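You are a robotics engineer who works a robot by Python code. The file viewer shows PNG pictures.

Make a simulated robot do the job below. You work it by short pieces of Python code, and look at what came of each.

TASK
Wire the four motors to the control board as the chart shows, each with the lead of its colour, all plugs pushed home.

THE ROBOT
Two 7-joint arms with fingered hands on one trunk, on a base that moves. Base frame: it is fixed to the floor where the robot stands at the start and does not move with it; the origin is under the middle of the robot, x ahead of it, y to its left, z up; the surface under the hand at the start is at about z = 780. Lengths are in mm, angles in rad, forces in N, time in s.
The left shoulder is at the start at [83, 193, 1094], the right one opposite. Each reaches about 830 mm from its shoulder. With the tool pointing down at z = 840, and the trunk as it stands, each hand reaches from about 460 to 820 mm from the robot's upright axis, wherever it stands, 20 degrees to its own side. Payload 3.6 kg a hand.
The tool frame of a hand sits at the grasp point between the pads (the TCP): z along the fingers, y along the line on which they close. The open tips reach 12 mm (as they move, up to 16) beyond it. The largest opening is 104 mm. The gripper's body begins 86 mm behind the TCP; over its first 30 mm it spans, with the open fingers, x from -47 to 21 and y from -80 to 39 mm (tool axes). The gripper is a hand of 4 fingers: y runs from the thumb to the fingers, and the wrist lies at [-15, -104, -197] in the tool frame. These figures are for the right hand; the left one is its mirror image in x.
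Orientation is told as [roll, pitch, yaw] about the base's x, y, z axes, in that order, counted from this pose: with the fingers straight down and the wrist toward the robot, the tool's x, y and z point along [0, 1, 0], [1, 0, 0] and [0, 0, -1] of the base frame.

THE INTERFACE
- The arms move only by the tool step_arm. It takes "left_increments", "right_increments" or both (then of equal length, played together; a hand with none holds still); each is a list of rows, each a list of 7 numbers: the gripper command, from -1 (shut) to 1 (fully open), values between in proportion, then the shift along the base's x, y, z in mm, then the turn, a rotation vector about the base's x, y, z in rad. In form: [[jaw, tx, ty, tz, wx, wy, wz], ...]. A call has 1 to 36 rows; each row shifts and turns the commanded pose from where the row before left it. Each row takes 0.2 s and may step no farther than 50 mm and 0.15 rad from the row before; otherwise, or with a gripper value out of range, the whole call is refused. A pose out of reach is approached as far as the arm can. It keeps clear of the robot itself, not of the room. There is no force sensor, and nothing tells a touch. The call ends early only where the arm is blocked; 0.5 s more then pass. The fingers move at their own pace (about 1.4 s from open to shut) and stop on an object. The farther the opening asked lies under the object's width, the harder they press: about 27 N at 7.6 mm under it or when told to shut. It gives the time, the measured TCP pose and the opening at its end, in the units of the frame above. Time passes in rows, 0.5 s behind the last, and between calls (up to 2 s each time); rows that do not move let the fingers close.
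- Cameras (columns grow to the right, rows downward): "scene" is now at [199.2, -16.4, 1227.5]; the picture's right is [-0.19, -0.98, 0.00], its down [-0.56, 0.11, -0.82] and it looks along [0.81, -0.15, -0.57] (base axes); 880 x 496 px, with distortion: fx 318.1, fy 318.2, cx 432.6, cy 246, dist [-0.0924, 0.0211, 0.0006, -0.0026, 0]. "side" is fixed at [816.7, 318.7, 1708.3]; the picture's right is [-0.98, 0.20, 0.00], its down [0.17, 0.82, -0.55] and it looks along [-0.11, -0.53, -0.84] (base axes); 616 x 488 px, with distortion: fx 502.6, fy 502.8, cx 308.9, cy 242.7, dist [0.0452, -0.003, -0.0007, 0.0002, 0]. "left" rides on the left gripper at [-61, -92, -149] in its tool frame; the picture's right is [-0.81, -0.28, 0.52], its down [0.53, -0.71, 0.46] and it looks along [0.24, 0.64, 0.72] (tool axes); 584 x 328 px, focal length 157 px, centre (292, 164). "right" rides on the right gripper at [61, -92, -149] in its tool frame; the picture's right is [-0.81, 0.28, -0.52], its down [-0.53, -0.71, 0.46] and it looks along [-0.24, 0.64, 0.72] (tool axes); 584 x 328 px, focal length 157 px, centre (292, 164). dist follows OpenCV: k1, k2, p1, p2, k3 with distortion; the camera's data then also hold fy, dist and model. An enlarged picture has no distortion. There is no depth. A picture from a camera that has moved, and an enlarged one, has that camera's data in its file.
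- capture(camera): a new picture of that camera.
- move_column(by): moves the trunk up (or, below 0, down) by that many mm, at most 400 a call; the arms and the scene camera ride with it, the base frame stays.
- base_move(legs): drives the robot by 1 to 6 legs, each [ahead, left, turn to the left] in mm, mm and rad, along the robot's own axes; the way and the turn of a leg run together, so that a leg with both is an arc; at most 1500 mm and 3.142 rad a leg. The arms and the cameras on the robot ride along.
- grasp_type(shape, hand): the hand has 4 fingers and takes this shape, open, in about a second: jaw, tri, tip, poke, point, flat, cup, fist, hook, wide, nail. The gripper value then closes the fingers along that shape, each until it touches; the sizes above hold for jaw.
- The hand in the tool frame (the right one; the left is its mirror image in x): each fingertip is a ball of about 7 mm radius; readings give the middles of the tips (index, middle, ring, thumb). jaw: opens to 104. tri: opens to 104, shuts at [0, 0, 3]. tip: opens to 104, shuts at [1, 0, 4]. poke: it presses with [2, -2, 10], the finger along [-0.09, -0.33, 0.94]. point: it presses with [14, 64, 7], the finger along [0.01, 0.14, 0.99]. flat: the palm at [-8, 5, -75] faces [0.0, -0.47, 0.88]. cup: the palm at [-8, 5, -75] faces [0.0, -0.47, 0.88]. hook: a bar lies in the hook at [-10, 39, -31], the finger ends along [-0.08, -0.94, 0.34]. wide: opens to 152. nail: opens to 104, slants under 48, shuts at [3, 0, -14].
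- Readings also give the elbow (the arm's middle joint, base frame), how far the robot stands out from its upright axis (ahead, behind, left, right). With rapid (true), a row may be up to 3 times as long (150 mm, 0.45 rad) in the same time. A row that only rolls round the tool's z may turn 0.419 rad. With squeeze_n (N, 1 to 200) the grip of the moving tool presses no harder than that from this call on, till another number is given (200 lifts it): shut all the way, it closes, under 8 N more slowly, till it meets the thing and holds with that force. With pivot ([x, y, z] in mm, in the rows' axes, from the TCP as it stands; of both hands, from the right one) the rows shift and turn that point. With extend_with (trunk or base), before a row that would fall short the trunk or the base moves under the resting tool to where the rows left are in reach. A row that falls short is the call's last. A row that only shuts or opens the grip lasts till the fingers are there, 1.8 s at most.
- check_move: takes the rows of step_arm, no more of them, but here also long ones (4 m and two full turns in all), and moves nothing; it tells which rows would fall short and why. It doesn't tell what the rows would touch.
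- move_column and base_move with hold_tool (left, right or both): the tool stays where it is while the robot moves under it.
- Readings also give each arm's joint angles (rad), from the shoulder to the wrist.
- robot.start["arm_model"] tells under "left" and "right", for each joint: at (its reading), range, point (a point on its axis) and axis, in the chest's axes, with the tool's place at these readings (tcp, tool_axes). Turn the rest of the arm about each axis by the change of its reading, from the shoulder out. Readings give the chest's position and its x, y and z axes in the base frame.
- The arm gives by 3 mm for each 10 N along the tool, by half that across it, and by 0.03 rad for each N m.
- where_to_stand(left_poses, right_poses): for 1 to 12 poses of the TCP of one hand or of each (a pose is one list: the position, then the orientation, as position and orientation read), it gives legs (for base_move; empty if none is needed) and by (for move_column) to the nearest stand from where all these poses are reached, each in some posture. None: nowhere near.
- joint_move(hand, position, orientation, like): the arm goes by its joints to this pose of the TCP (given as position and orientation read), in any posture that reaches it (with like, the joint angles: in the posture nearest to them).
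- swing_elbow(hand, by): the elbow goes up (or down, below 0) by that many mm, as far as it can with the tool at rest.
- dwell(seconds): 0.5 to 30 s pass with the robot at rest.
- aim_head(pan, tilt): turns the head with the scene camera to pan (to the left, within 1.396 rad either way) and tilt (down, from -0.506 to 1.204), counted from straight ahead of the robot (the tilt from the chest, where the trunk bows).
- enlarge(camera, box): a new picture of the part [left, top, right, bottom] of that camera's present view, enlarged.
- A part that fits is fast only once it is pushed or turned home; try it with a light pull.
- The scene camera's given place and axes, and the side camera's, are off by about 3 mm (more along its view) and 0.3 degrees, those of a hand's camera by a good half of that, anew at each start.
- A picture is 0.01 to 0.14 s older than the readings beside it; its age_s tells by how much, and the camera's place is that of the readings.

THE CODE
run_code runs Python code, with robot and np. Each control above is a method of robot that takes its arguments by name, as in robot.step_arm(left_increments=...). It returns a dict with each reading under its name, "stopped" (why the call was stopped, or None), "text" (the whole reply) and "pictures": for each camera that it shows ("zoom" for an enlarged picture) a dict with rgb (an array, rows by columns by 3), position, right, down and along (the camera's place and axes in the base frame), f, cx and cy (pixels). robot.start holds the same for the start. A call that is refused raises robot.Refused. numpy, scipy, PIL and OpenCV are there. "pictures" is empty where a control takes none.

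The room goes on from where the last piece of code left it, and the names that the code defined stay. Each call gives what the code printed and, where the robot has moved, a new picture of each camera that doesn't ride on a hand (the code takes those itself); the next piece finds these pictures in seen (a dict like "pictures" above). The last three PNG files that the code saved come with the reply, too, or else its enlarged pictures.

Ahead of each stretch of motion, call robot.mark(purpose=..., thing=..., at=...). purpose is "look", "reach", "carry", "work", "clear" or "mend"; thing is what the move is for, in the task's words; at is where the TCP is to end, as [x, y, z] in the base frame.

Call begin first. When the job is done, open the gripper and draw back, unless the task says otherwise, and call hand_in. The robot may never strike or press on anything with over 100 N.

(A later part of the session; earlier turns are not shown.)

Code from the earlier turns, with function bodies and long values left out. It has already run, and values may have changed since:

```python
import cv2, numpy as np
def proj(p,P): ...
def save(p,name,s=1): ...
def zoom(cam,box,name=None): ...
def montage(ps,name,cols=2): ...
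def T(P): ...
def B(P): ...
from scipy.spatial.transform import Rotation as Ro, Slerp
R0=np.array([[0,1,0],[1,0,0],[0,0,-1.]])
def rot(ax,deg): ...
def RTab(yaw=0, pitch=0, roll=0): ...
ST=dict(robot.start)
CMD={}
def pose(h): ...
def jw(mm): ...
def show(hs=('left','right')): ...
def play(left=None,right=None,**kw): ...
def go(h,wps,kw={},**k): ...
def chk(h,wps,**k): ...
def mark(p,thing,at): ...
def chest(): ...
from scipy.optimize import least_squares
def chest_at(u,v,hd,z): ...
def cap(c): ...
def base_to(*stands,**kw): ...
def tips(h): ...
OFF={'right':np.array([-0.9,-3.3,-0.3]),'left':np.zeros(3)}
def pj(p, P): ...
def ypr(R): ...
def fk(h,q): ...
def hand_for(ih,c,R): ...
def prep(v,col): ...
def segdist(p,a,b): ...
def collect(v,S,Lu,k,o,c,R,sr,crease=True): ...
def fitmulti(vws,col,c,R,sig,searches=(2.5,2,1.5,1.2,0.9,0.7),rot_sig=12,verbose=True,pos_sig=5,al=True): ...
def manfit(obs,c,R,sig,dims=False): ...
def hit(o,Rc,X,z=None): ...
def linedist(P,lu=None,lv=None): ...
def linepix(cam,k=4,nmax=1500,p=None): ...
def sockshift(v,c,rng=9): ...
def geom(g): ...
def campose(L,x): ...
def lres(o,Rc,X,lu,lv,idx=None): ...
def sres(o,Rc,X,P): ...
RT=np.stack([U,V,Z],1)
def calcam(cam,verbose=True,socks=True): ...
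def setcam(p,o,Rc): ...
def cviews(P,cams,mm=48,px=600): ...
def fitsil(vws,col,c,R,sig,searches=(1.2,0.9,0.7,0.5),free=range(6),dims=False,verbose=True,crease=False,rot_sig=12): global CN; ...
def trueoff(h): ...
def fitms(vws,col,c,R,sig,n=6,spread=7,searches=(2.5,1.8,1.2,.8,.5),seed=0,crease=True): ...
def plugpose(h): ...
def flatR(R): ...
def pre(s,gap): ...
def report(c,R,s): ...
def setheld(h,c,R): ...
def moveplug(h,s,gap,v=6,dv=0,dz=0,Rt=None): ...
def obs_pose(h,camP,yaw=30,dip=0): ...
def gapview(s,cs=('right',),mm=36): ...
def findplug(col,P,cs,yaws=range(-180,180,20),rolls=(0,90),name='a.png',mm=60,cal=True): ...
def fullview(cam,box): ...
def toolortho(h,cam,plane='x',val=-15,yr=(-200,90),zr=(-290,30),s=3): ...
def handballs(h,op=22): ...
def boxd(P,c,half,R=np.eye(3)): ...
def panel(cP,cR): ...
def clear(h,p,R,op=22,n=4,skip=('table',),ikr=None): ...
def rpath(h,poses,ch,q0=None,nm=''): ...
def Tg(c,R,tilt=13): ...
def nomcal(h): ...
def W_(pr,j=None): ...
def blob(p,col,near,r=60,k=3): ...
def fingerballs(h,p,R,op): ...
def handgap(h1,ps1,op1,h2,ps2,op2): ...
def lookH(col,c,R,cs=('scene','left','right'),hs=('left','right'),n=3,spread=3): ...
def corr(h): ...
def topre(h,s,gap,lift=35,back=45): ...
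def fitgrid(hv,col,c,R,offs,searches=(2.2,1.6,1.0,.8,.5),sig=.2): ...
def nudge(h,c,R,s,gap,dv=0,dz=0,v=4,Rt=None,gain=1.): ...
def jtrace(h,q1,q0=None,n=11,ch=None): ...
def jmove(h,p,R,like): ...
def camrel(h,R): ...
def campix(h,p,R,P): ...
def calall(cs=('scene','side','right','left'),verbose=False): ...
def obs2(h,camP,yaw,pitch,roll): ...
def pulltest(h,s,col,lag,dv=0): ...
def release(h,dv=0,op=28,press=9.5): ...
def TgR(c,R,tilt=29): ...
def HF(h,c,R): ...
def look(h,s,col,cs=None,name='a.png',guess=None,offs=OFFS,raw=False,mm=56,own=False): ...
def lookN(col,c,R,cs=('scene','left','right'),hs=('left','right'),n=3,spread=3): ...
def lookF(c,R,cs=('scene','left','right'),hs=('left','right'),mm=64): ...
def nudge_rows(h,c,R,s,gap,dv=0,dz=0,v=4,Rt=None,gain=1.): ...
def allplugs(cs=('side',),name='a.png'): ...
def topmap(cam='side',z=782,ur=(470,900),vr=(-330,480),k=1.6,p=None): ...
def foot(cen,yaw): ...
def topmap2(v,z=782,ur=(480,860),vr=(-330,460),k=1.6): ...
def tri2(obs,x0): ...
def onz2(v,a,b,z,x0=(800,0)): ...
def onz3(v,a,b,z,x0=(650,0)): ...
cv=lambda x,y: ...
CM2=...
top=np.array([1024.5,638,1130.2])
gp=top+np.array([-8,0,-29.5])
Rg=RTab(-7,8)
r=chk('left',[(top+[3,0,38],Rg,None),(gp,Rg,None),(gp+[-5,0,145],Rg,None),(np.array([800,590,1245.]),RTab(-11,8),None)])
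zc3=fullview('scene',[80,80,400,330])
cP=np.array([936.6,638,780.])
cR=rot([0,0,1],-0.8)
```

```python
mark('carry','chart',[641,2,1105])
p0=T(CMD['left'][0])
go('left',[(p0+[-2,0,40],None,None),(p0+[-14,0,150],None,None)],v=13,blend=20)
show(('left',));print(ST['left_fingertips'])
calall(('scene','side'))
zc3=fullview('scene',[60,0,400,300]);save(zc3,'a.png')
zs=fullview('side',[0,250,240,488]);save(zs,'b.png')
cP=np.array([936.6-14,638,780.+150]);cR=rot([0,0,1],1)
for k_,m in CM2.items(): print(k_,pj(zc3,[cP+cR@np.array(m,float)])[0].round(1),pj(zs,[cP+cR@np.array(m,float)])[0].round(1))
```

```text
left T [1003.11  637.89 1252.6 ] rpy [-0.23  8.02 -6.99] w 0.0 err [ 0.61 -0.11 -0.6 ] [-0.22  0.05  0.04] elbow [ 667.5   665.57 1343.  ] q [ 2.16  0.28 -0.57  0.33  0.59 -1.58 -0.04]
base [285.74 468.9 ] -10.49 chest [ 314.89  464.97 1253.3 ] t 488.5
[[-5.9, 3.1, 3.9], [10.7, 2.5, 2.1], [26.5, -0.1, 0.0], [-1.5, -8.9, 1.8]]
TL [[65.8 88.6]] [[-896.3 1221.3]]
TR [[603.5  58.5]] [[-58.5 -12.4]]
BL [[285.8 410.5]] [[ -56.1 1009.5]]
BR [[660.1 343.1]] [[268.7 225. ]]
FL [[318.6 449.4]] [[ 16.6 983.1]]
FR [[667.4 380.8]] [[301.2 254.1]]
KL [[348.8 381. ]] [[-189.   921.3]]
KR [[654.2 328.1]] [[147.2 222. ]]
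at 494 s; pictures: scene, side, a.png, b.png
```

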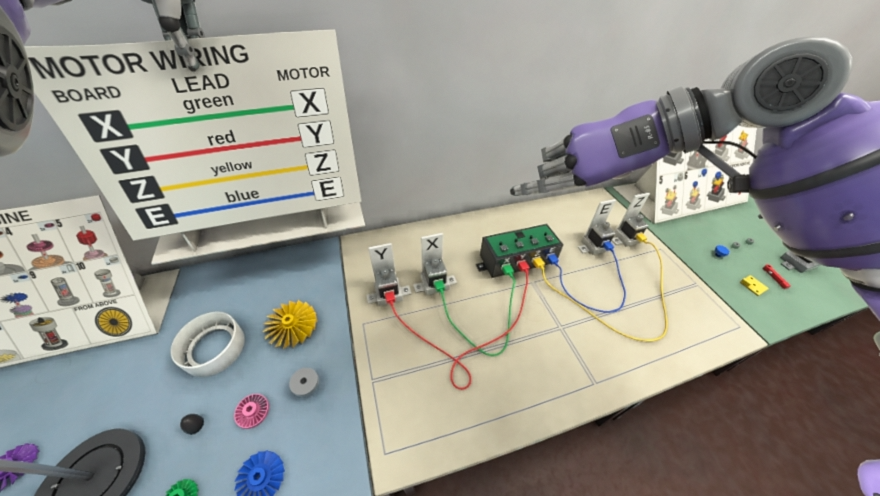

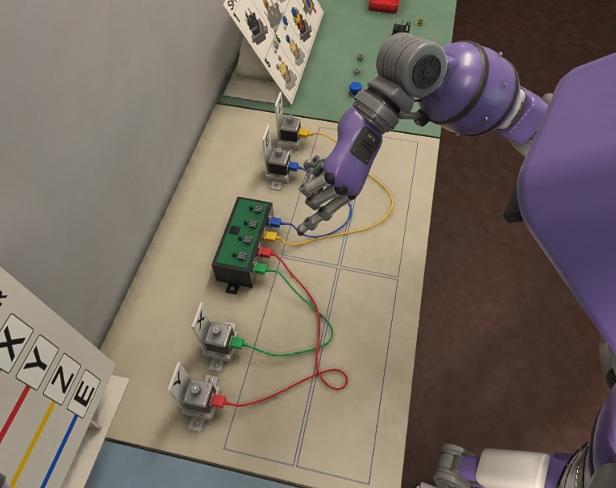

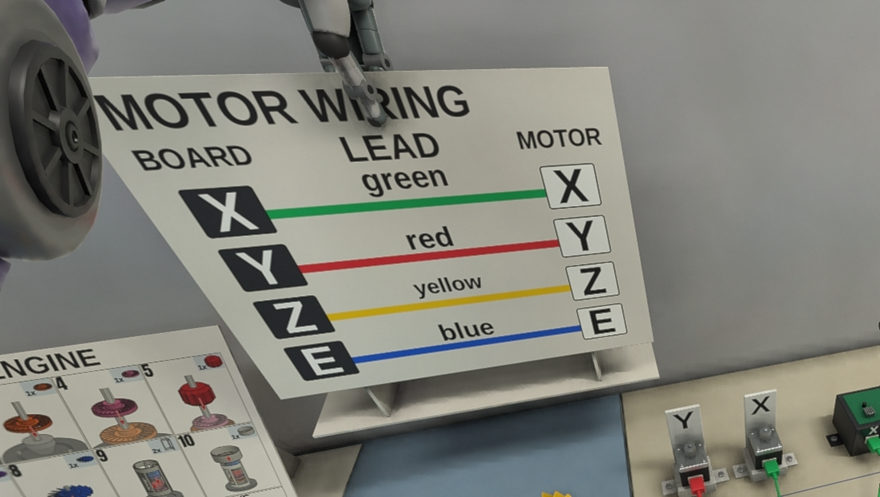

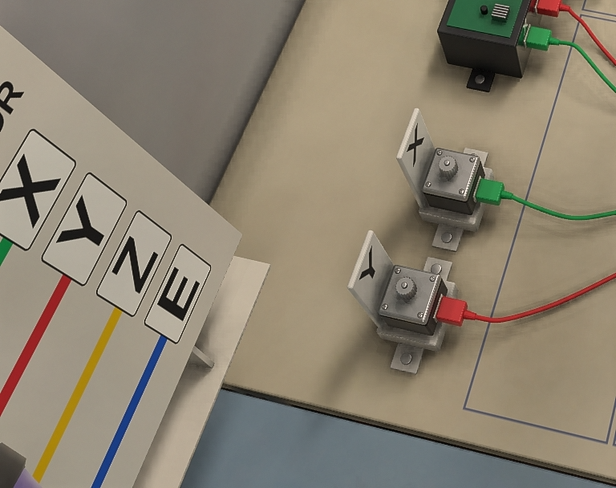

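```python
def fitchart(obs,c0,R0c):
    def f(x):
        R=Ro.from_rotvec(x[3:]).as_matrix();return np.concatenate([pj(v,[x[:3]+R@np.array(CM2[m],float)])[0][0]-[a,b] for v,m,a,b in obs])
    s=least_squares(f,np.r_[c0,Ro.from_matrix(R0c).as_rotvec()],x_scale=[1,1,1,.003,.003,.003]);R=Ro.from_rotvec(s.x[3:]).as_matrix()
    print('front mid',s.x[:3].round(1),'ypr',ypr(R).round(2),'res',s.fun.round(1));return s.x[:3],R
cP,cR=fitchart([(zc3,'TR',608,67),(zc3,'BL',281,399),(zc3,'BR',653,341),(zc3,'FL',313,437),(zc3,'FR',659,377),(zs,'BR',241,235),(zs,'FR',270,264)],cP,cR)
for k_ in('FL','FR','KL','KR'): print(k_,(cP+cR@np.array(CM2[k_],float)).round(1))
tl=T(pose('left')[0]);print('tcp in chart',(tl-cP)@cR)
IHC=(pose('left')[1].T@(B(cP)-pose('left')[0]),pose('left')[1].T@RT@cR)
```

```text
front mid [944.9 648.  926.2] ypr [ 1.64 -3.07  2.2 ] res [-0.1 -0.2  0.2  0.1  0.4  0.3 -0.2 -0.  -0.1 -0.1 -0.  -0.6 -0.1  0.7]
FL [938.4 855.9 937.1]
FR [951.1 439.8 921.2]
KL [1064.7  859.5  943.9]
KR [1077.4  443.4  928. ]
tcp in chart [ 75.29   0.67 323.08]
at 494 s; pictures: none, as the robot has not moved
```

```python
def chartpose(ps=None):
    p,Rh=ps or pose('left');return T(p+Rh@IHC[0]),RT.T@Rh@IHC[1]
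Rc_t=rot([0,0,1],-4)
cen_t=np.array([617,5,780.]);fm_t=cen_t-Rc_t@np.array([63.25,0,0])
# hand: take out the roll and half the pitch; the rest settles on touch-down
Rc_c=rot([0,0,1],-4)@rot([0,1,0],-1.0)
pT,RTl=hand_for(IHC,fm_t,Rc_c);print('final tcp',pT,np.rad2deg(Ro.from_matrix(RT.T@RTl@R0.T).as_euler('xyz')))
pC=np.array([895,615,1280.])
rpath('left',[(T(CMD['left'][0]),CMD['left'][1]),(np.array([985,634,1272.]),CMD['left'][1]),(pC,RTl)],chest())
chk('left',[(np.array([985,634,1272.]),None,None),(pC,RTl,None)])
b=ST['robot x, y, heading'];bT=T([b[0],b[1],0]);bN=bT[:2]+(pT-pC)[:2];print('stand',bN)
ch=chest_at(bN[0],bN[1],-10.5,1253)
rpath('left',[(pT+[0,0,175],RTl),(pT,RTl)],ch)
p=cap('side');print(proj(p,B([110,-630,0])),proj(p,B([110,-630,1140])),proj(p,B([-250,-150,0])))
save(cap('right'),'a.png');save(cap('left'),'b.png')
```

```text
final tcp [ 623.43    5.22 1104.35] [ -2.75   9.73 -13.1 ]
 0 [1002.  638. 1253.] err 0.0 marg 0.33 [ 2.17  0.32 -0.79  0.36  0.8  -1.57  0.  ] elb [ 666.  674. 1342.] wr [ 929.  662. 1463.] [(34, 'wall'), (113, 'chart')]
 1 [ 985.  634. 1272.] err 0.0 marg 0.44 [ 2.25  0.45 -1.25  0.58  1.25 -1.57  0.16] elb [ 659.  709. 1350.] wr [ 911.  658. 1482.] [(52, 'wall'), (133, 'chart')]
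 2 [ 895.  615. 1280.] err 0.0 marg 0.38 [ 2.33  0.75 -1.43  1.23  1.55 -1.62  0.46] elb [ 625.  799. 1349.] wr [ 833.  655. 1491.] [(136, 'wall'), (173, 'chart')]
every row is in reach
left fingertips at the last pose, as now bent (base frame): [[1067.0, 189.0, 1276.0], [1076.0, 203.0, 1277.0], [1085.0, 217.0, 1279.0], [1060.0, 201.0, 1280.0]]
stand [  14.16 -140.88]
 0 [ 623.    5. 1279.] err 0.0 marg 0.38 [ 2.31  0.74 -1.41  1.21  1.54 -1.63  0.45] elb [ 352.  185. 1348.] wr [ 561.   45. 1490.] [(408, 'wall'), (448, 'labE')]
 1 [ 623.    5. 1104.] err 0.0 marg 0.66 [ 1.94  0.92 -1.4   1.53  1.36 -1.35  0.6 ] elb [ 344.  228. 1259.] wr [ 561.   45. 1315.] [(302, 'board'), (306, 'cbbZ')]
[[498.81 242.33]] [[676.71 -57.23]] [[606.46 376.79]]
at 496 s; pictures: scene, side, a.png, b.png
```

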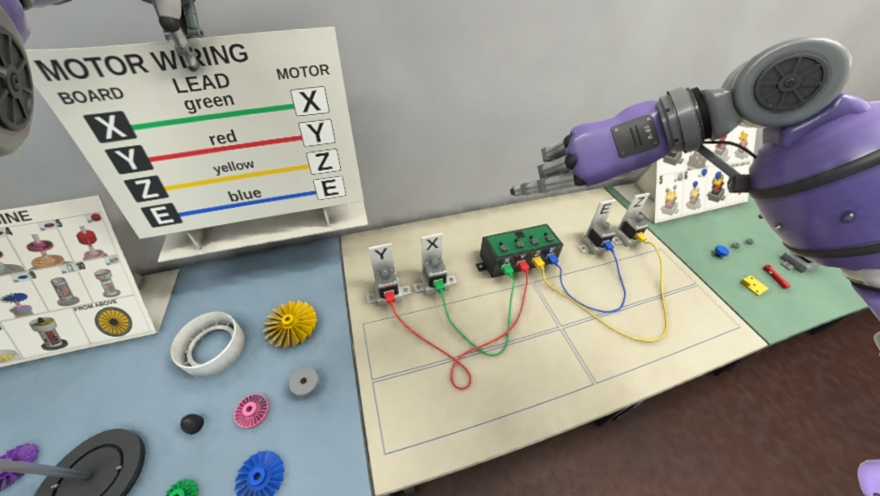

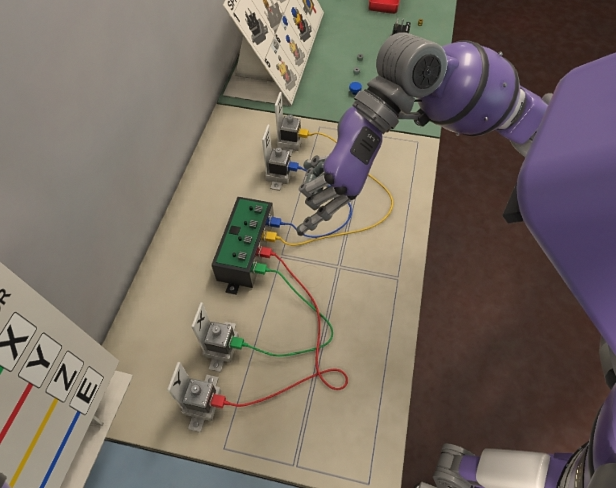

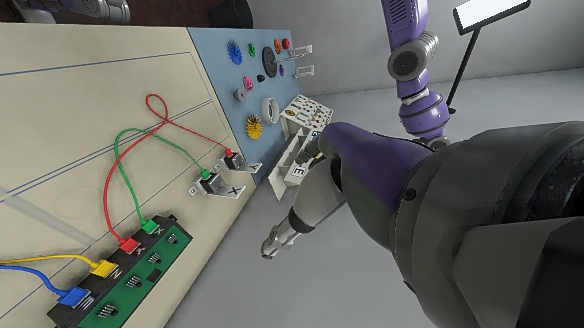

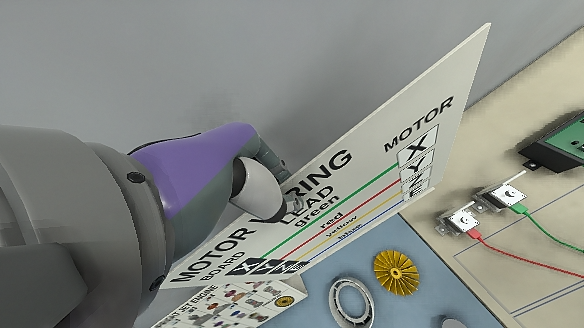

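```python
go('left',[(np.array([985,634,1272.]),None,None),(pC,RTl,None)],v=14,w=0.03,blend=25)
show(('left',))
base_to((bN[0],bN[1],None))
show()
```

```text
left T [ 895.87  614.09 1279.  ] rpy [ -2.69   9.63 -12.89] w 0.0 err [ 0.87 -0.91 -1.  ] [ 0.03 -0.12  0.19] elbow [ 668.26  748.3  1273.1 ] q [ 1.95  0.56 -0.62  1.23  0.97 -2.    0.34]
base [285.74 468.9 ] -10.49 chest [ 315.6   464.85 1251.  ] t 500.9
left T [ 623.25    6.99 1279.7 ] rpy [ -2.69   9.68 -12.49] w 0.0 err [0. 0. 0.] [0. 0. 0.] elbow [ 397.51  139.96 1276.3 ] q [ 1.95  0.56 -0.62  1.23  0.97 -2.    0.34]
right T [ 453.09 -421.01 1140.1 ] rpy [-44.29   0.63  98.32] w 93.8 err [0. 0. 0.] [0. 0. 0.] elbow [ 109.95 -623.18 1140.9 ] q [ 1.07  1.06 -0.31  2.    1.8  -1.28 -1.47]
base [  16.76 -140.96] -10.14 chest [  46.28 -145.71 1250.7 ] t 507.5
at 508 s; pictures: scene, side
```

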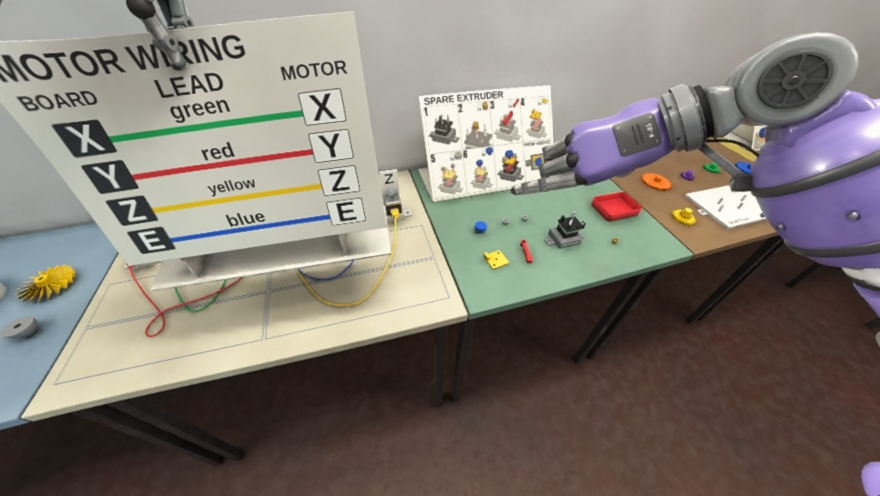

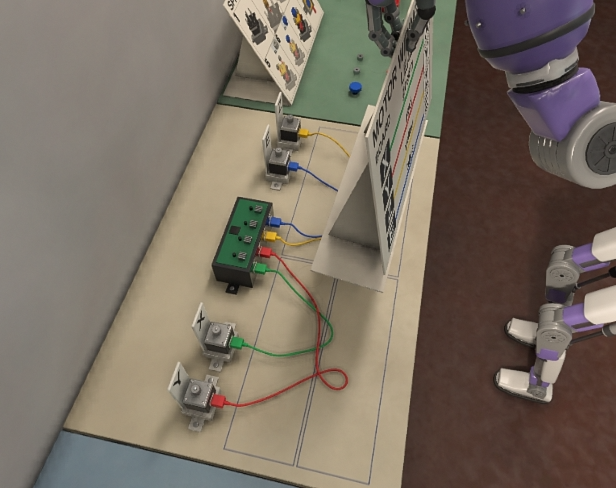

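```python
go('left',[(np.array([pT[0]+4,pT[1],1138.]),None,None)],v=16)
show(('left',))
calall(('scene','side'))
zs=fullview('side',[280,130,470,350]);zc3=fullview('scene',[100,170,440,400])
cP,cR=chartpose()
for k_,m in CM2.items(): print(k_,pj(zc3,[cP+cR@np.array(m,float)])[0].round(1),pj(zs,[cP+cR@np.array(m,float)])[0].round(1))
save(zc3,'a.png');save(zs,'b.png');print(cP,ypr(cR))
```

```text
left T [ 628.16    5.57 1138.  ] rpy [ -2.69   9.68 -12.49] w 0.0 err [0.74 0.35 0.  ] [0. 0. 0.] elbow [ 366.59  194.59 1202.2 ] q [ 1.67  0.76 -0.79  1.5   1.09 -1.7   0.49]
base [  16.8  -141.05] -10.14 chest [  46.5  -145.94 1251.1 ] t 512.2
TL [[ 20.2 -28.1]] [[257.2 168.6]]
TR [[668.6 -85.8]] [[ 376.9 -228.7]]
BL [[250.4 309.7]] [[320.4 403.5]]
BR [[714.2 232.8]] [[403.4  42.2]]
FL [[285.6 348.6]] [[319.6 434.9]]
FR [[719.7 272.4]] [[399.3  82.7]]
KL [[323.7 243.3]] [[178.  396.9]]
KR [[705.3 184.5]] [[282.4  56.6]]
[558.94   9.29 813.58] [-3.41 -1.06  0.05]
at 517 s; pictures: scene, side, a.png, b.png
```

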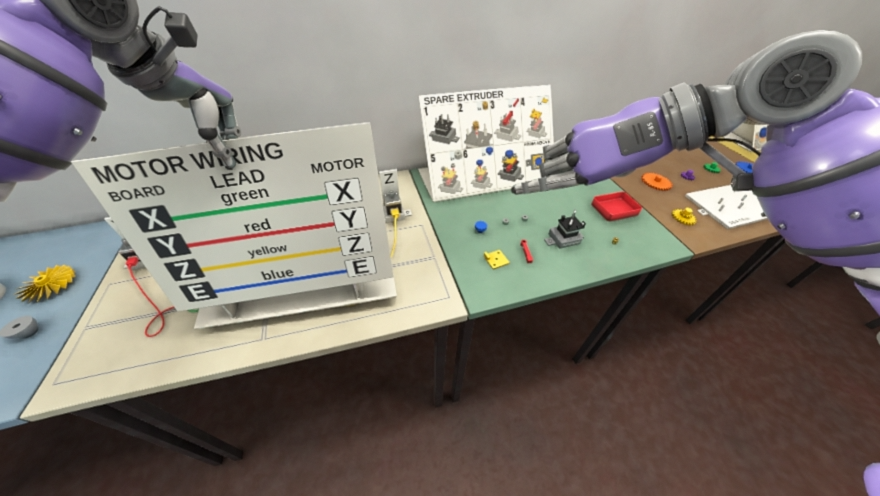

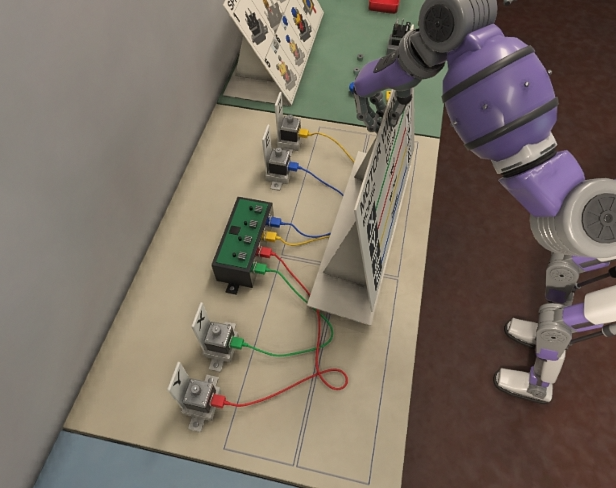

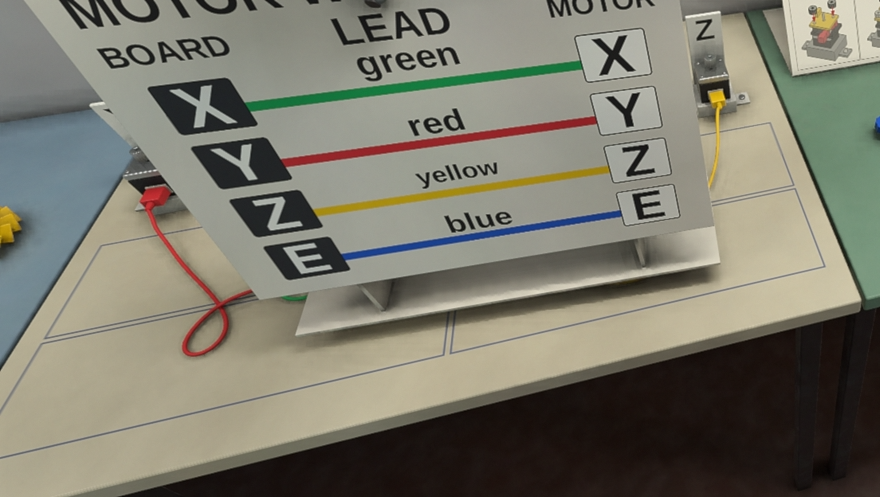

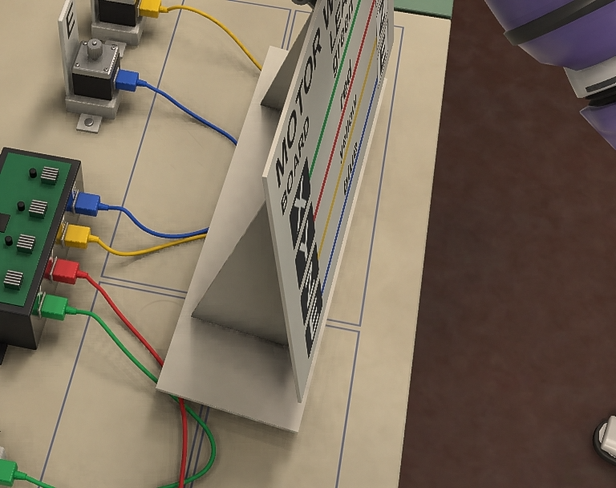

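```python
cP,cR=fitchart([(zs,'KL',156,389),(zs,'FL',297,431),(zs,'KR',270,46),(zs,'TL',266,177),(zs,'BL',302,400)],cP,cR)
cP2,cR2=fitchart([(zc3,'BL',259,299),(zc3,'FL',296,334),(zc3,'FR',719,262),(zc3,'BR',715,227),(zs,'KL',156,389),(zs,'FL',297,431),(zs,'KR',270,46),(zs,'TL',266,177),(zs,'BL',302,400)],cP,cR)
for c_,R_ in((cP,cR),(cP2,cR2)):
    print({k_:(c_+R_@np.array(CM2[k_],float)).round(1).tolist() for k_ in('FL','FR','KL','KR')},'centre',(c_+R_@[63.25,0,0]).round(1))
print('tcp in chart',(T(pose('left')[0])-cP2)@cR2)
```

```text
front mid [576.9   7.7 811.7] ypr [-3.83 -5.32 -0.84] res [ 1.5 -1.2 -0.2 -0.  -0.6 -0.2 -0.1 -0.3 -0.6  1.7]
front mid [576.    7.6 810.2] ypr [-4.06 -5.31 -0.7 ] res [ 1.3 -0.   0.6 -0.3 -0.5 -0.2 -2.2 -1.6  1.8 -1.3 -0.2  0.3  0.9  1.   0.3 -0.9 -0.5  2. ]
{'FL': [590.8, 215.5, 811.6], 'FR': [562.4, -200.1, 817.7], 'KL': [716.5, 207.1, 823.4], 'KR': [688.1, -208.5, 829.5]} centre [639.7   3.5 817.6]
{'FL': [590.7, 215.4, 810.7], 'FR': [560.7, -200.1, 815.7], 'KL': [716.3, 206.5, 822.4], 'KR': [686.4, -209.0, 827.4]} centre [638.8   3.1 816.1]
tcp in chart [ 82.28  -2.23 321.56]
at 517 s; pictures: none, as the robot has not moved
```

```python
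ims=[]
for i in range(4):
    z_=fullview('side',[295,280,395,340]);ims.append(z_['rgb'][:, :]);
print(pj(z_,[cP2+cR2@np.array(CM2[k_],float) for k_ in('KL','FL')])[0])
montage(ims,'a.png',2)
```

```text
[[ 74.5  212.8 ]
 [460.35 333.86]]
at 519 s; pictures: a.png
```

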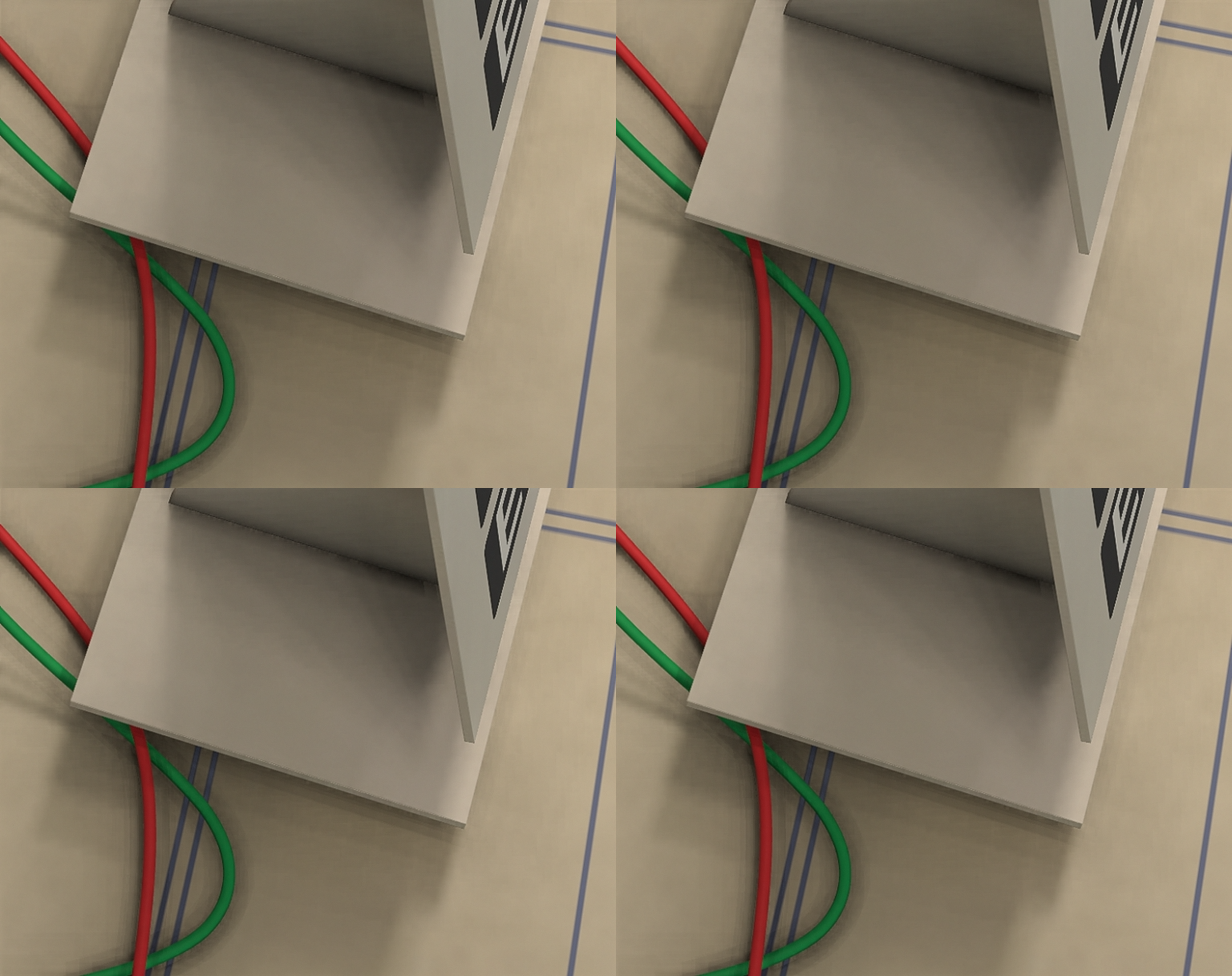

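```python
print('crossing',onz2(z_,137,243,786,(700,200)),'red',onz2(z_,150,320,785,(690,230)))
p0,Rh0=T(CMD['left'][0]),CMD['left'][1]
tin=(p0-cP2)@cR2
fm=np.array([556,8,780.])
def hp(Rc,fm): return fm+Rc@tin, RT@(Rc@cR2.T)@RT.T@Rh0
R1=rot([0,0,1],-2.2)@rot([0,1,0],-5.3)@rot([1,0,0],-0.7)
R2_=rot([0,0,1],-2.2)@rot([0,1,0],-1.3)@rot([1,0,0],-0.2)
w1=hp(R1,fm+[0,0,10]);w2=hp(R1,fm+[0,0,0.5]);w3=hp(R2_,fm+[0,0,-0.5])
print(w1[0],w2[0],w3[0])
mark('carry','chart',w3[0])
go('left',[(*w1,None),(*w2,None),(*w3,None)],v=4.5,w=0.012,blend=3)
show(('left',))
calall(('scene','side'))
zs=fullview('side',[280,130,470,350]);zc3=fullview('scene',[100,170,440,400])
cP,cR=fm.copy(),R2_
for k_,m in CM2.items(): print(k_,pj(zc3,[cP+cR@np.array(m,float)])[0].round(1),pj(zs,[cP+cR@np.array(m,float)])[0].round(1))
save(zc3,'a.png');save(zs,'b.png')
```

```text
crossing [698.05 195.41 786.  ] red [688.33 220.68 785.  ]
[ 607.53    7.32 1117.79] [ 607.53    7.32 1108.29] [ 630.15    3.64 1102.89]
left T [ 630.84    4.25 1105.3 ] rpy [ -2.98  13.58 -10.66] w 0.0 err [0.69 0.61 2.41] [-0.2  -0.11  0.01] elbow [ 368.87  190.46 1190.4 ] q [ 1.64  0.74 -0.83  1.44  1.09 -1.68  0.51]
base [  16.8  -141.05] -10.14 chest [  45.79 -145.6  1250.6 ] t 523.0
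TL [[56.3 25.7]] [[266.3 206.3]]
TR [[672.  -43.9]] [[ 370.3 -192.2]]
BL [[272.7 336.1]] [[324.6 422.1]]
BR [[717.7 251.4]] [[396.7  63.3]]
FL [[306.  371.8]] [[323.4 451.3]]
FR [[723.1 288.4]] [[392.8 101.7]]
KL [[337.7 267.1]] [[185.  416.4]]
KR [[706.8 201.8]] [[278.2  77.4]]
at 528 s; pictures: scene, side, a.png, b.png
```

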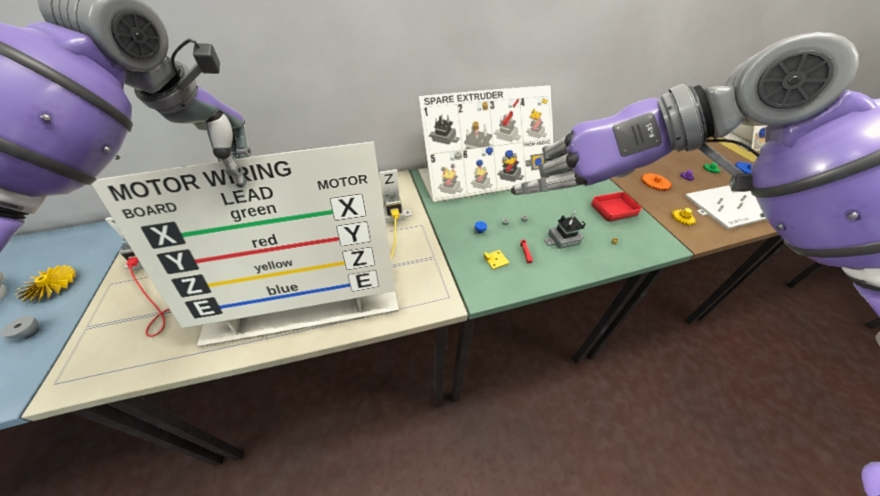

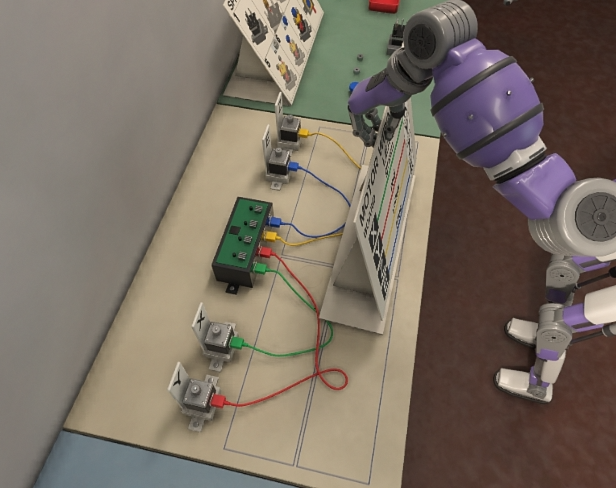

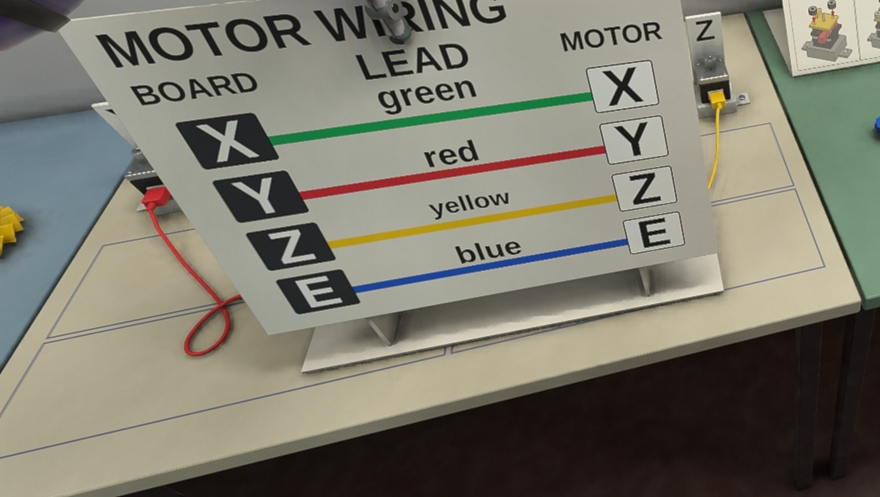

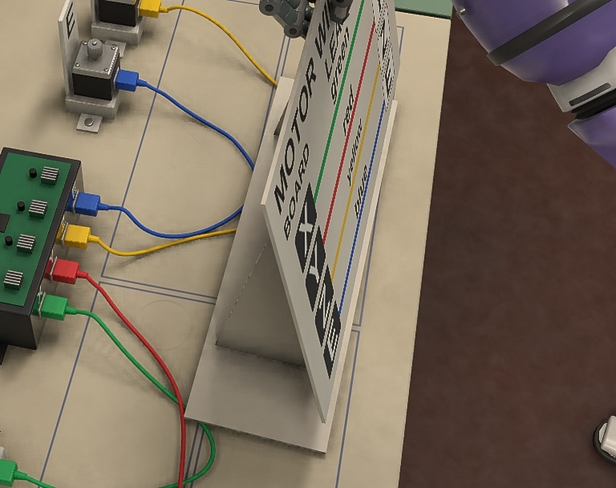

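```python
cP,cR=fitchart([(zc3,'BL',269,334),(zc3,'FL',302,371),(zc3,'FR',723,290),(zc3,'BR',717,253),(zc3,'TL',61,21),(zs,'KL',185,417),(zs,'FL',325,451),(zs,'KR',279,76),(zs,'FR',398,100),(zs,'TL',264,204),(zs,'BL',324,422)],cP,cR)
O_fm=np.array([585.7,26.7,780]);O_R=rot([0,0,1],-14.27)
def disp(cP,cR):
    for nm,m in(('front mid',[0,0,0]),('foot centre',[63,0,0]),('back mid',[126,0,0]),('panel centre',[47,0,206]),('top mid',[87,0,350])):
        d=cP+cR@np.array(m,float)-(O_fm+O_R@np.array(m,float));print(nm,d.round(1),round(float(np.linalg.norm(d)),1))
    print('turn',round(float(np.rad2deg(np.linalg.norm(Ro.from_matrix(cR@O_R.T).as_rotvec()))),1))
disp(cP,cR)
print({k_:(cP+cR@np.array(CM2[k_],float)).round(1).tolist() for k_ in('FL','FR','KL','KR')})
```

```text
front mid [554.1   8.7 781.9] ypr [-2.55 -0.71 -0.03] res [ 1.7  0.8  1.7  0.3 -0.1  0.2  0.5 -0.3 -2.7  0.1  0.7 -1.1 -0.7  0.   2.   1.9 -2.2  1.9 -1.9 -1.4  0.8 -0.6]
front mid [-31.6 -18.    1.9] 36.4
foot centre [-29.7  -5.3   2.7] 30.3
back mid [-27.8   7.5   3.4] 29.0
panel centre [-32.7  -8.3   2.4] 33.8
top mid [-33.3  -0.    2.9] 33.4
turn 11.7
{'FL': [563.4, 216.8, 784.8], 'FR': [544.8, -199.4, 785.0], 'KL': [689.7, 211.2, 786.3], 'KR': [671.2, -205.0, 786.5]}
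at 528 s; pictures: none, as the robot has not moved
```

```python
p0=T(CMD['left'][0]);zl=(RT.T@CMD['left'][1])[:,2]
pend=np.array([530,30,1235.])
mark('clear','chart',pend)
play(left=[[jw(55),0,0,0,0,0,0]])
go('left',[(p0-75*zl,None,jw(60)),(p0-110*zl+[-25,5,0],None,1.0),(pend,RTab(-10,0),1.0)],v=20,blend=20)
show()
calall(('scene','side'))
zs=fullview('side',[280,130,470,350]);zc3=fullview('scene',[80,130,440,380])
for k_,m in CM2.items(): print(k_,pj(zc3,[cP+cR@np.array(m,float)])[0].round(1),pj(zs,[cP+cR@np.array(m,float)])[0].round(1))
save(zc3,'b.png');save(zs,'c.png')
o=allplugs()
```

```text
left T [ 529.6   29.7 1236.8] rpy [ -0.23   0.06 -10.09] w 103.9 err [-0.4 -0.3  1.8] [-0.22  0.1  -0.09] elbow [ 327.49  259.15 1250.5 ] q [ 1.85  1.02 -0.8   1.96  1.29 -1.81  0.76]
right T [ 453.01 -420.82 1140.2 ] rpy [-44.29   0.63  98.32] w 93.8 err [-0.08  0.18  0.1 ] [0. 0. 0.] elbow [ 107.33 -622.71 1139.9 ] q [ 1.07  1.06 -0.31  2.    1.8  -1.28 -1.47]
base [  16.8  -141.05] -10.14 chest [  46.28 -145.71 1250.6 ] t 533.1
TL [[110.1 100.5]] [[262.1 202.6]]
TR [[673.8  39.8]] [[ 370.  -193.4]]
BL [[305.3 387.8]] [[324.8 421.4]]
BR [[714.8 312.5]] [[399.3  63.3]]
FL [[335.6 421.2]] [[324.3 451. ]]
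FR [[719.7 346.8]] [[395.8 101.9]]
KL [[366.2 325.5]] [[185.7 415.9]]
KR [[705.4 267.5]] [[281.   77.9]]
bX [ 8.22 -0.21  0.  ] [-0.5  0.   0. ] 34.75
bY [8.19 0.42 0.  ] [0.1 0.  0. ] 31.75
bZ [7.88 0.72 0.  ] [2.6 0.  0. ] 29.5
bE [7.97 0.66 0.  ] [0.6 0.  0. ] 65.0
mX [8.08 0.46 0.  ] [0.9 0.  0. ] 31.25
mY [ 8.   -0.03  0.  ] [-0.3  0.   0. ] 34.25
mZ [8.15 1.06 0.  ] [0.2 0.  0. ] 61.5
mE [7.79 0.84 0.  ] [-0.5  0.   0. ] 57.0
at 546 s; pictures: scene, side, b.png, c.png, a.png
```

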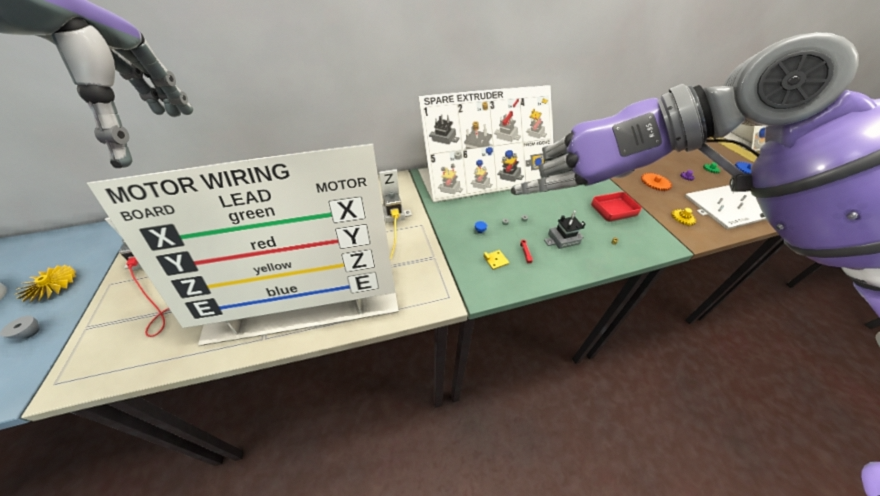

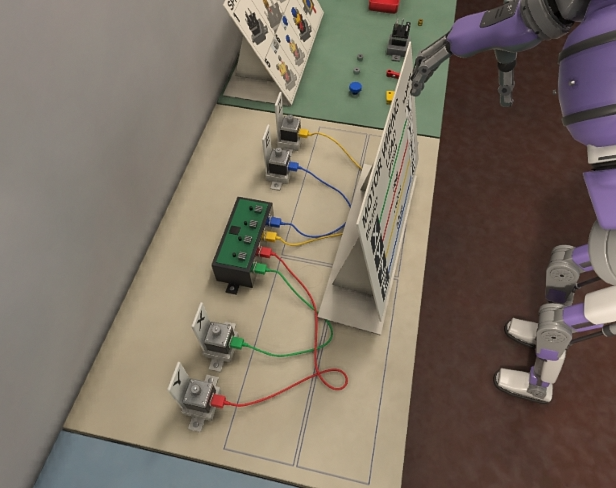

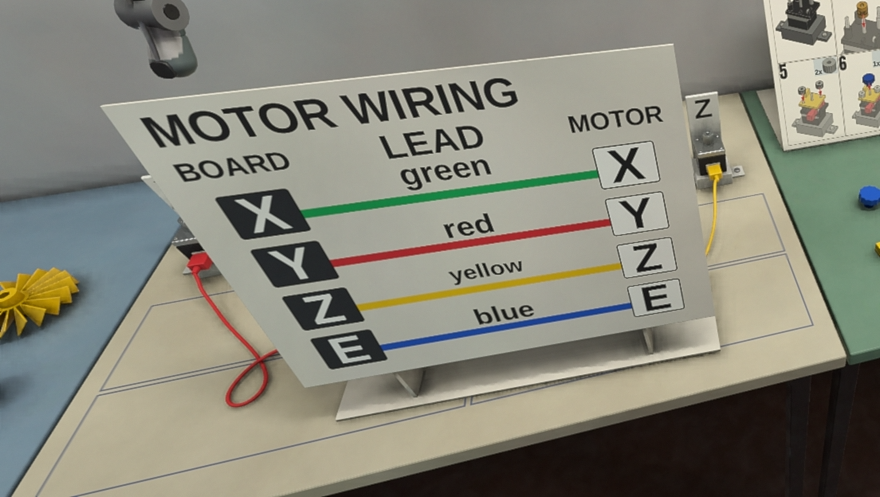

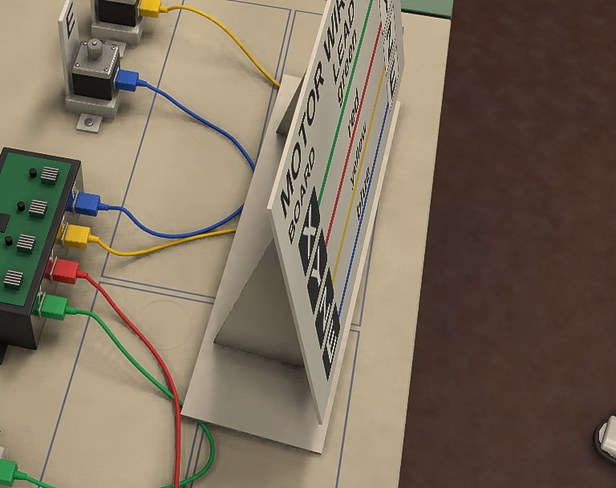

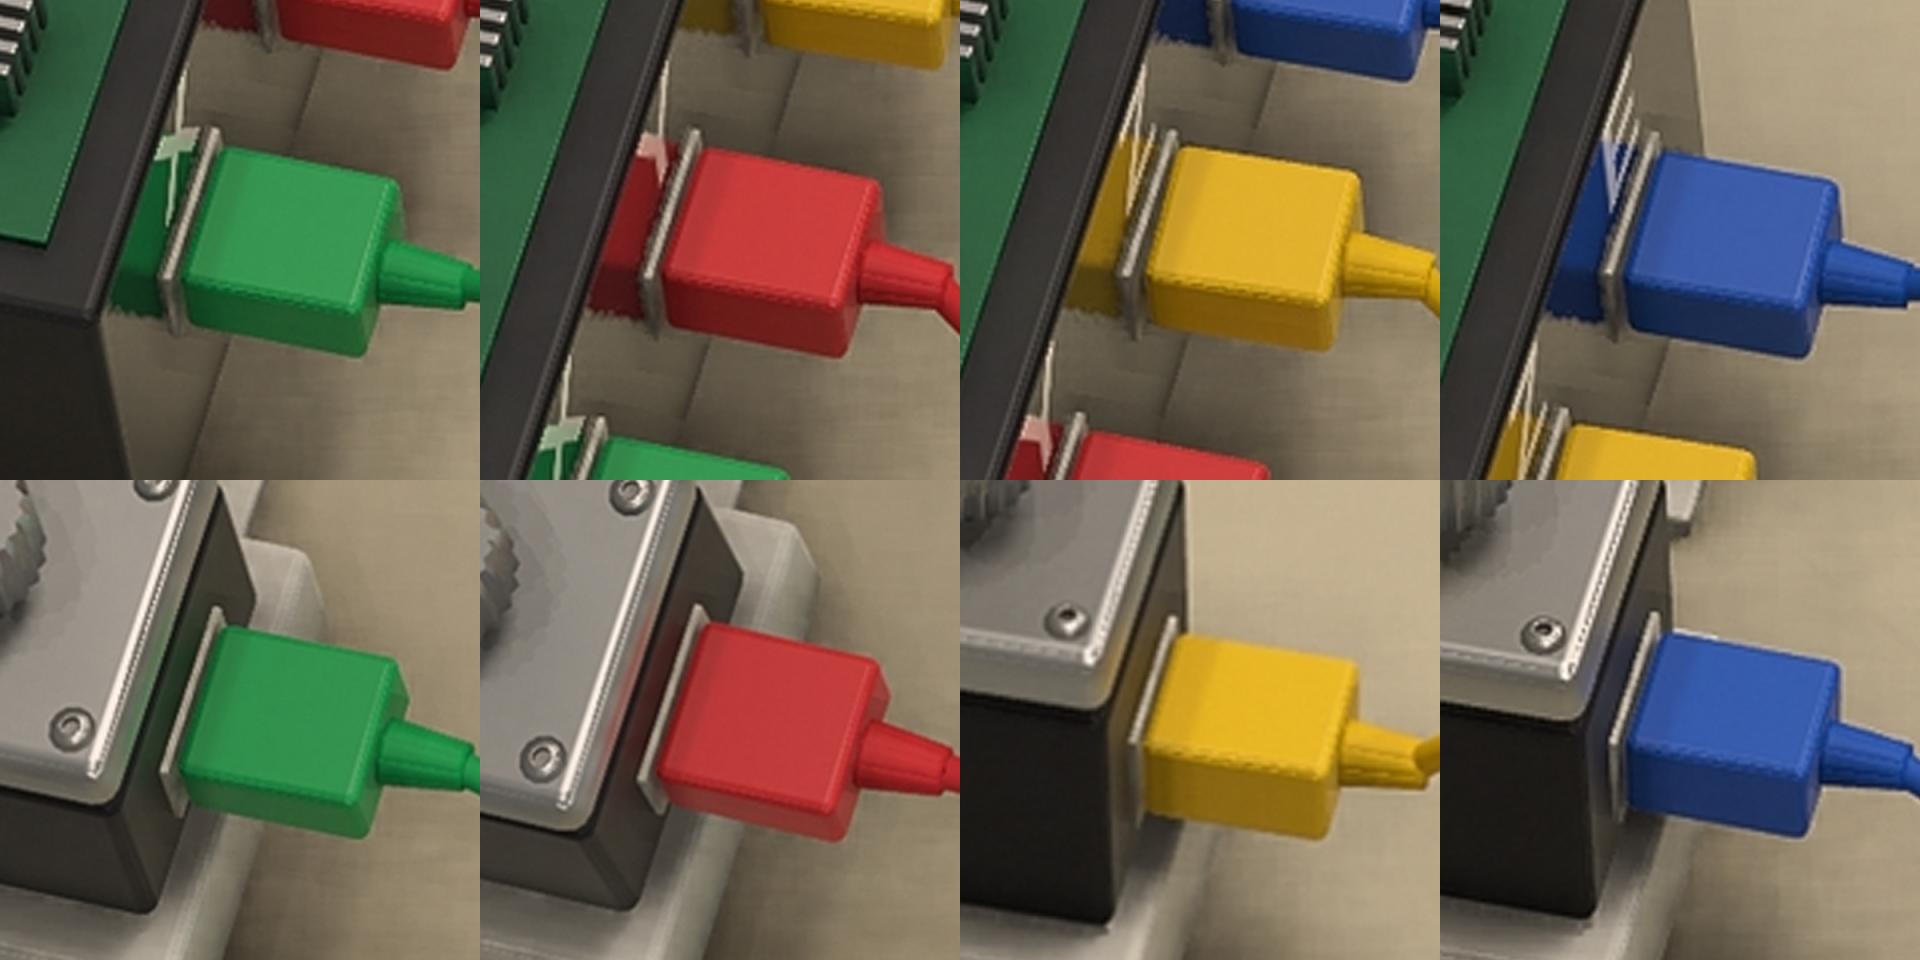

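```python
cP,cR=fitchart([(zc3,'BL',305,386),(zc3,'FL',336,419),(zc3,'FR',720,348),(zc3,'BR',715,316),(zc3,'TL',101,105),(zc3,'TR',673,44),(zs,'KL',182,413),(zs,'FL',321,451),(zs,'KR',283,74),(zs,'FR',401,102),(zs,'TL',271,206),(zs,'BL',321,422)],cP,cR)
disp(cP,cR)
print({k_:(cP+cR@np.array(CM2[k_],float)).round(1).tolist() for k_ in('FL','FR','KL','KR')})
zs2=fullview('side',[280,130,470,350])
montage([robot.start['pictures']['side']['rgb'],cap('side')['rgb'],zs2['rgb']],'a.png',3)
print(float(np.abs(zs2['rgb'].astype(float)-zs['rgb']).mean()))
```

```text
front mid [554.4   9.4 782. ] ypr [-3.52 -2.35 -0.41] res [ 0.5  0.8  0.5 -0.2 -0.6  0.7 -0.6 -0.6  0.3 -0.8 -0.4 -0.6  0.3 -0.6 -1.1  0.2  1.9  0.5 -1.9  0.2  0.4  0.   1.1  0.4]
front mid [-31.3 -17.3   2. ] 35.9
foot centre [-29.6  -5.6   4.6] 30.4
back mid [-27.8   6.    7.2] 29.3
panel centre [-38.3  -6.6   3.8] 39.1
top mid [-43.1   2.2   5.3] 43.4
turn 11.0
{'FL': [567.1, 217.3, 783.6], 'FR': [541.4, -198.5, 786.5], 'KL': [693.2, 209.6, 788.7], 'KR': [667.6, -206.2, 791.7]}
0.7998046181960117
at 548 s; pictures: a.png
```

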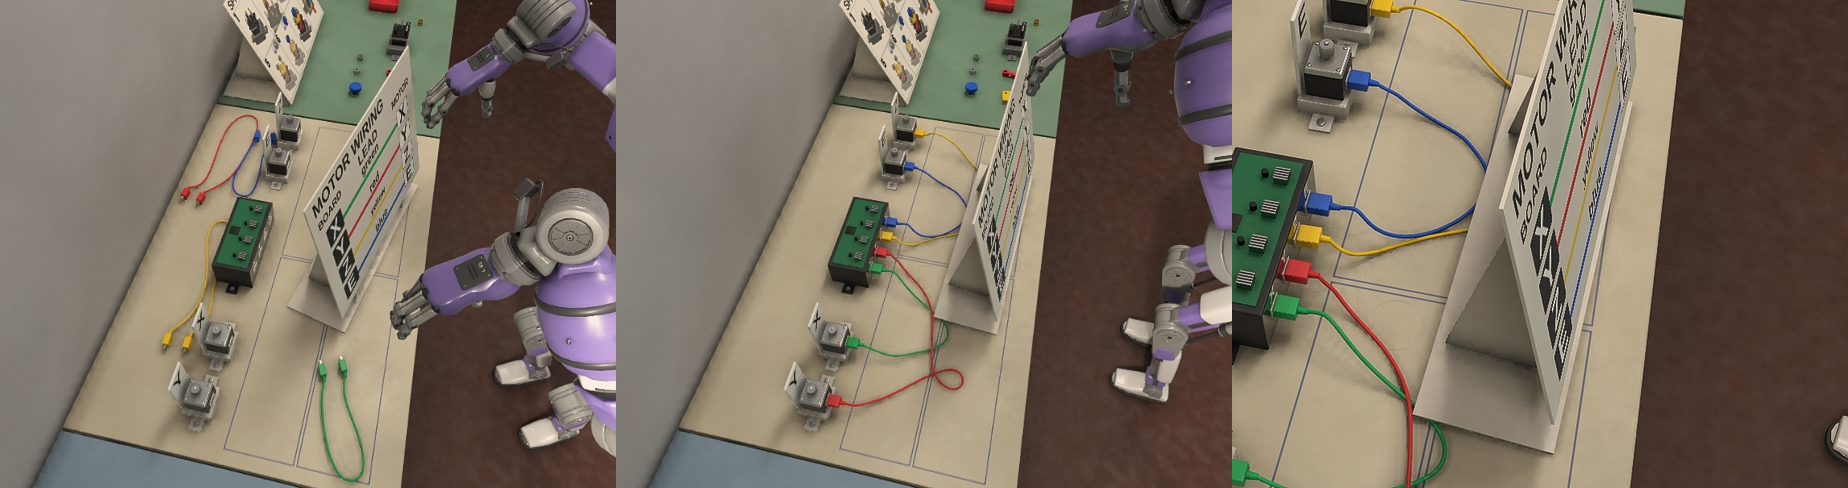

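```python
box=[335,170,405,340]
a=zoom('side',box);t0=robot.capture(camera='side')
for i in range(12): robot.capture(camera='scene'); zoom('side',[0,0,100,80])
b=zoom('side',box);z3=fullview('side',[280,130,470,350])
g=lambda x:cv2.cvtColor(x,cv2.COLOR_RGB2GRAY).astype(np.float32)
print('shift px',cv2.phaseCorrelate(g(a['rgb']),g(b['rgb'])))
print('top corner since release',cv2.phaseCorrelate(g(zs['rgb'])[150:300,255:345],g(z3['rgb'])[150:300,255:345]),'foot',cv2.phaseCorrelate(g(zs['rgb'])[370:470,170:340],g(z3['rgb'])[370:470,170:340]))
montage([zs['rgb'],z3['rgb']],'a.png',2)
```

```text
shift px ((0.5038942819824115, 0.0001894039774583689), 0.9917776457519532)
top corner since release ((-0.008364707900369694, 0.010196957199397616), 0.9952249265600134) foot ((0.005595311168164585, -0.01991030363465285), 0.9876769323349)
at 554 s; pictures: a.png
```

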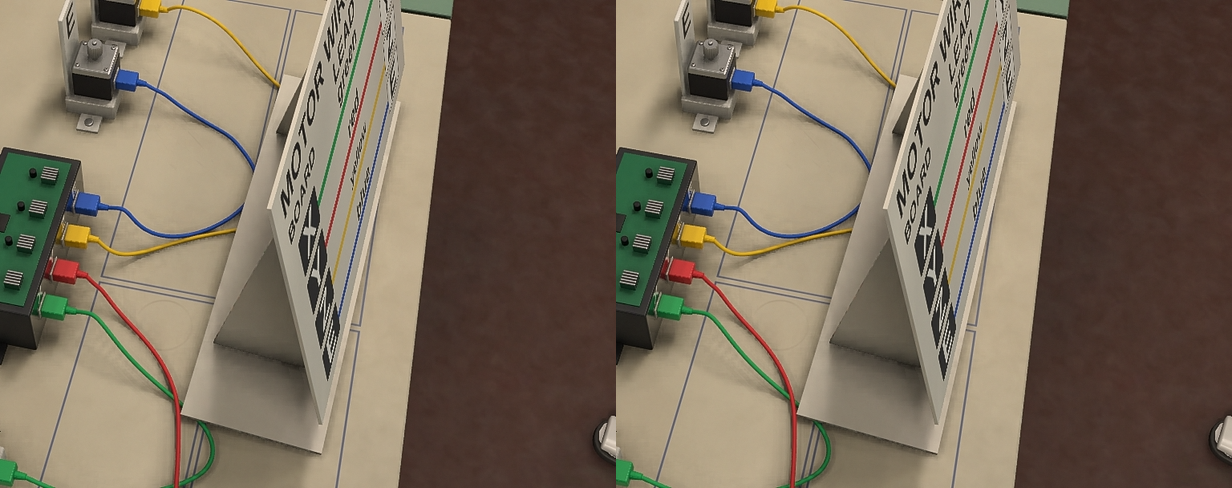

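Request:
hand_in()

```text
Handed in.
```

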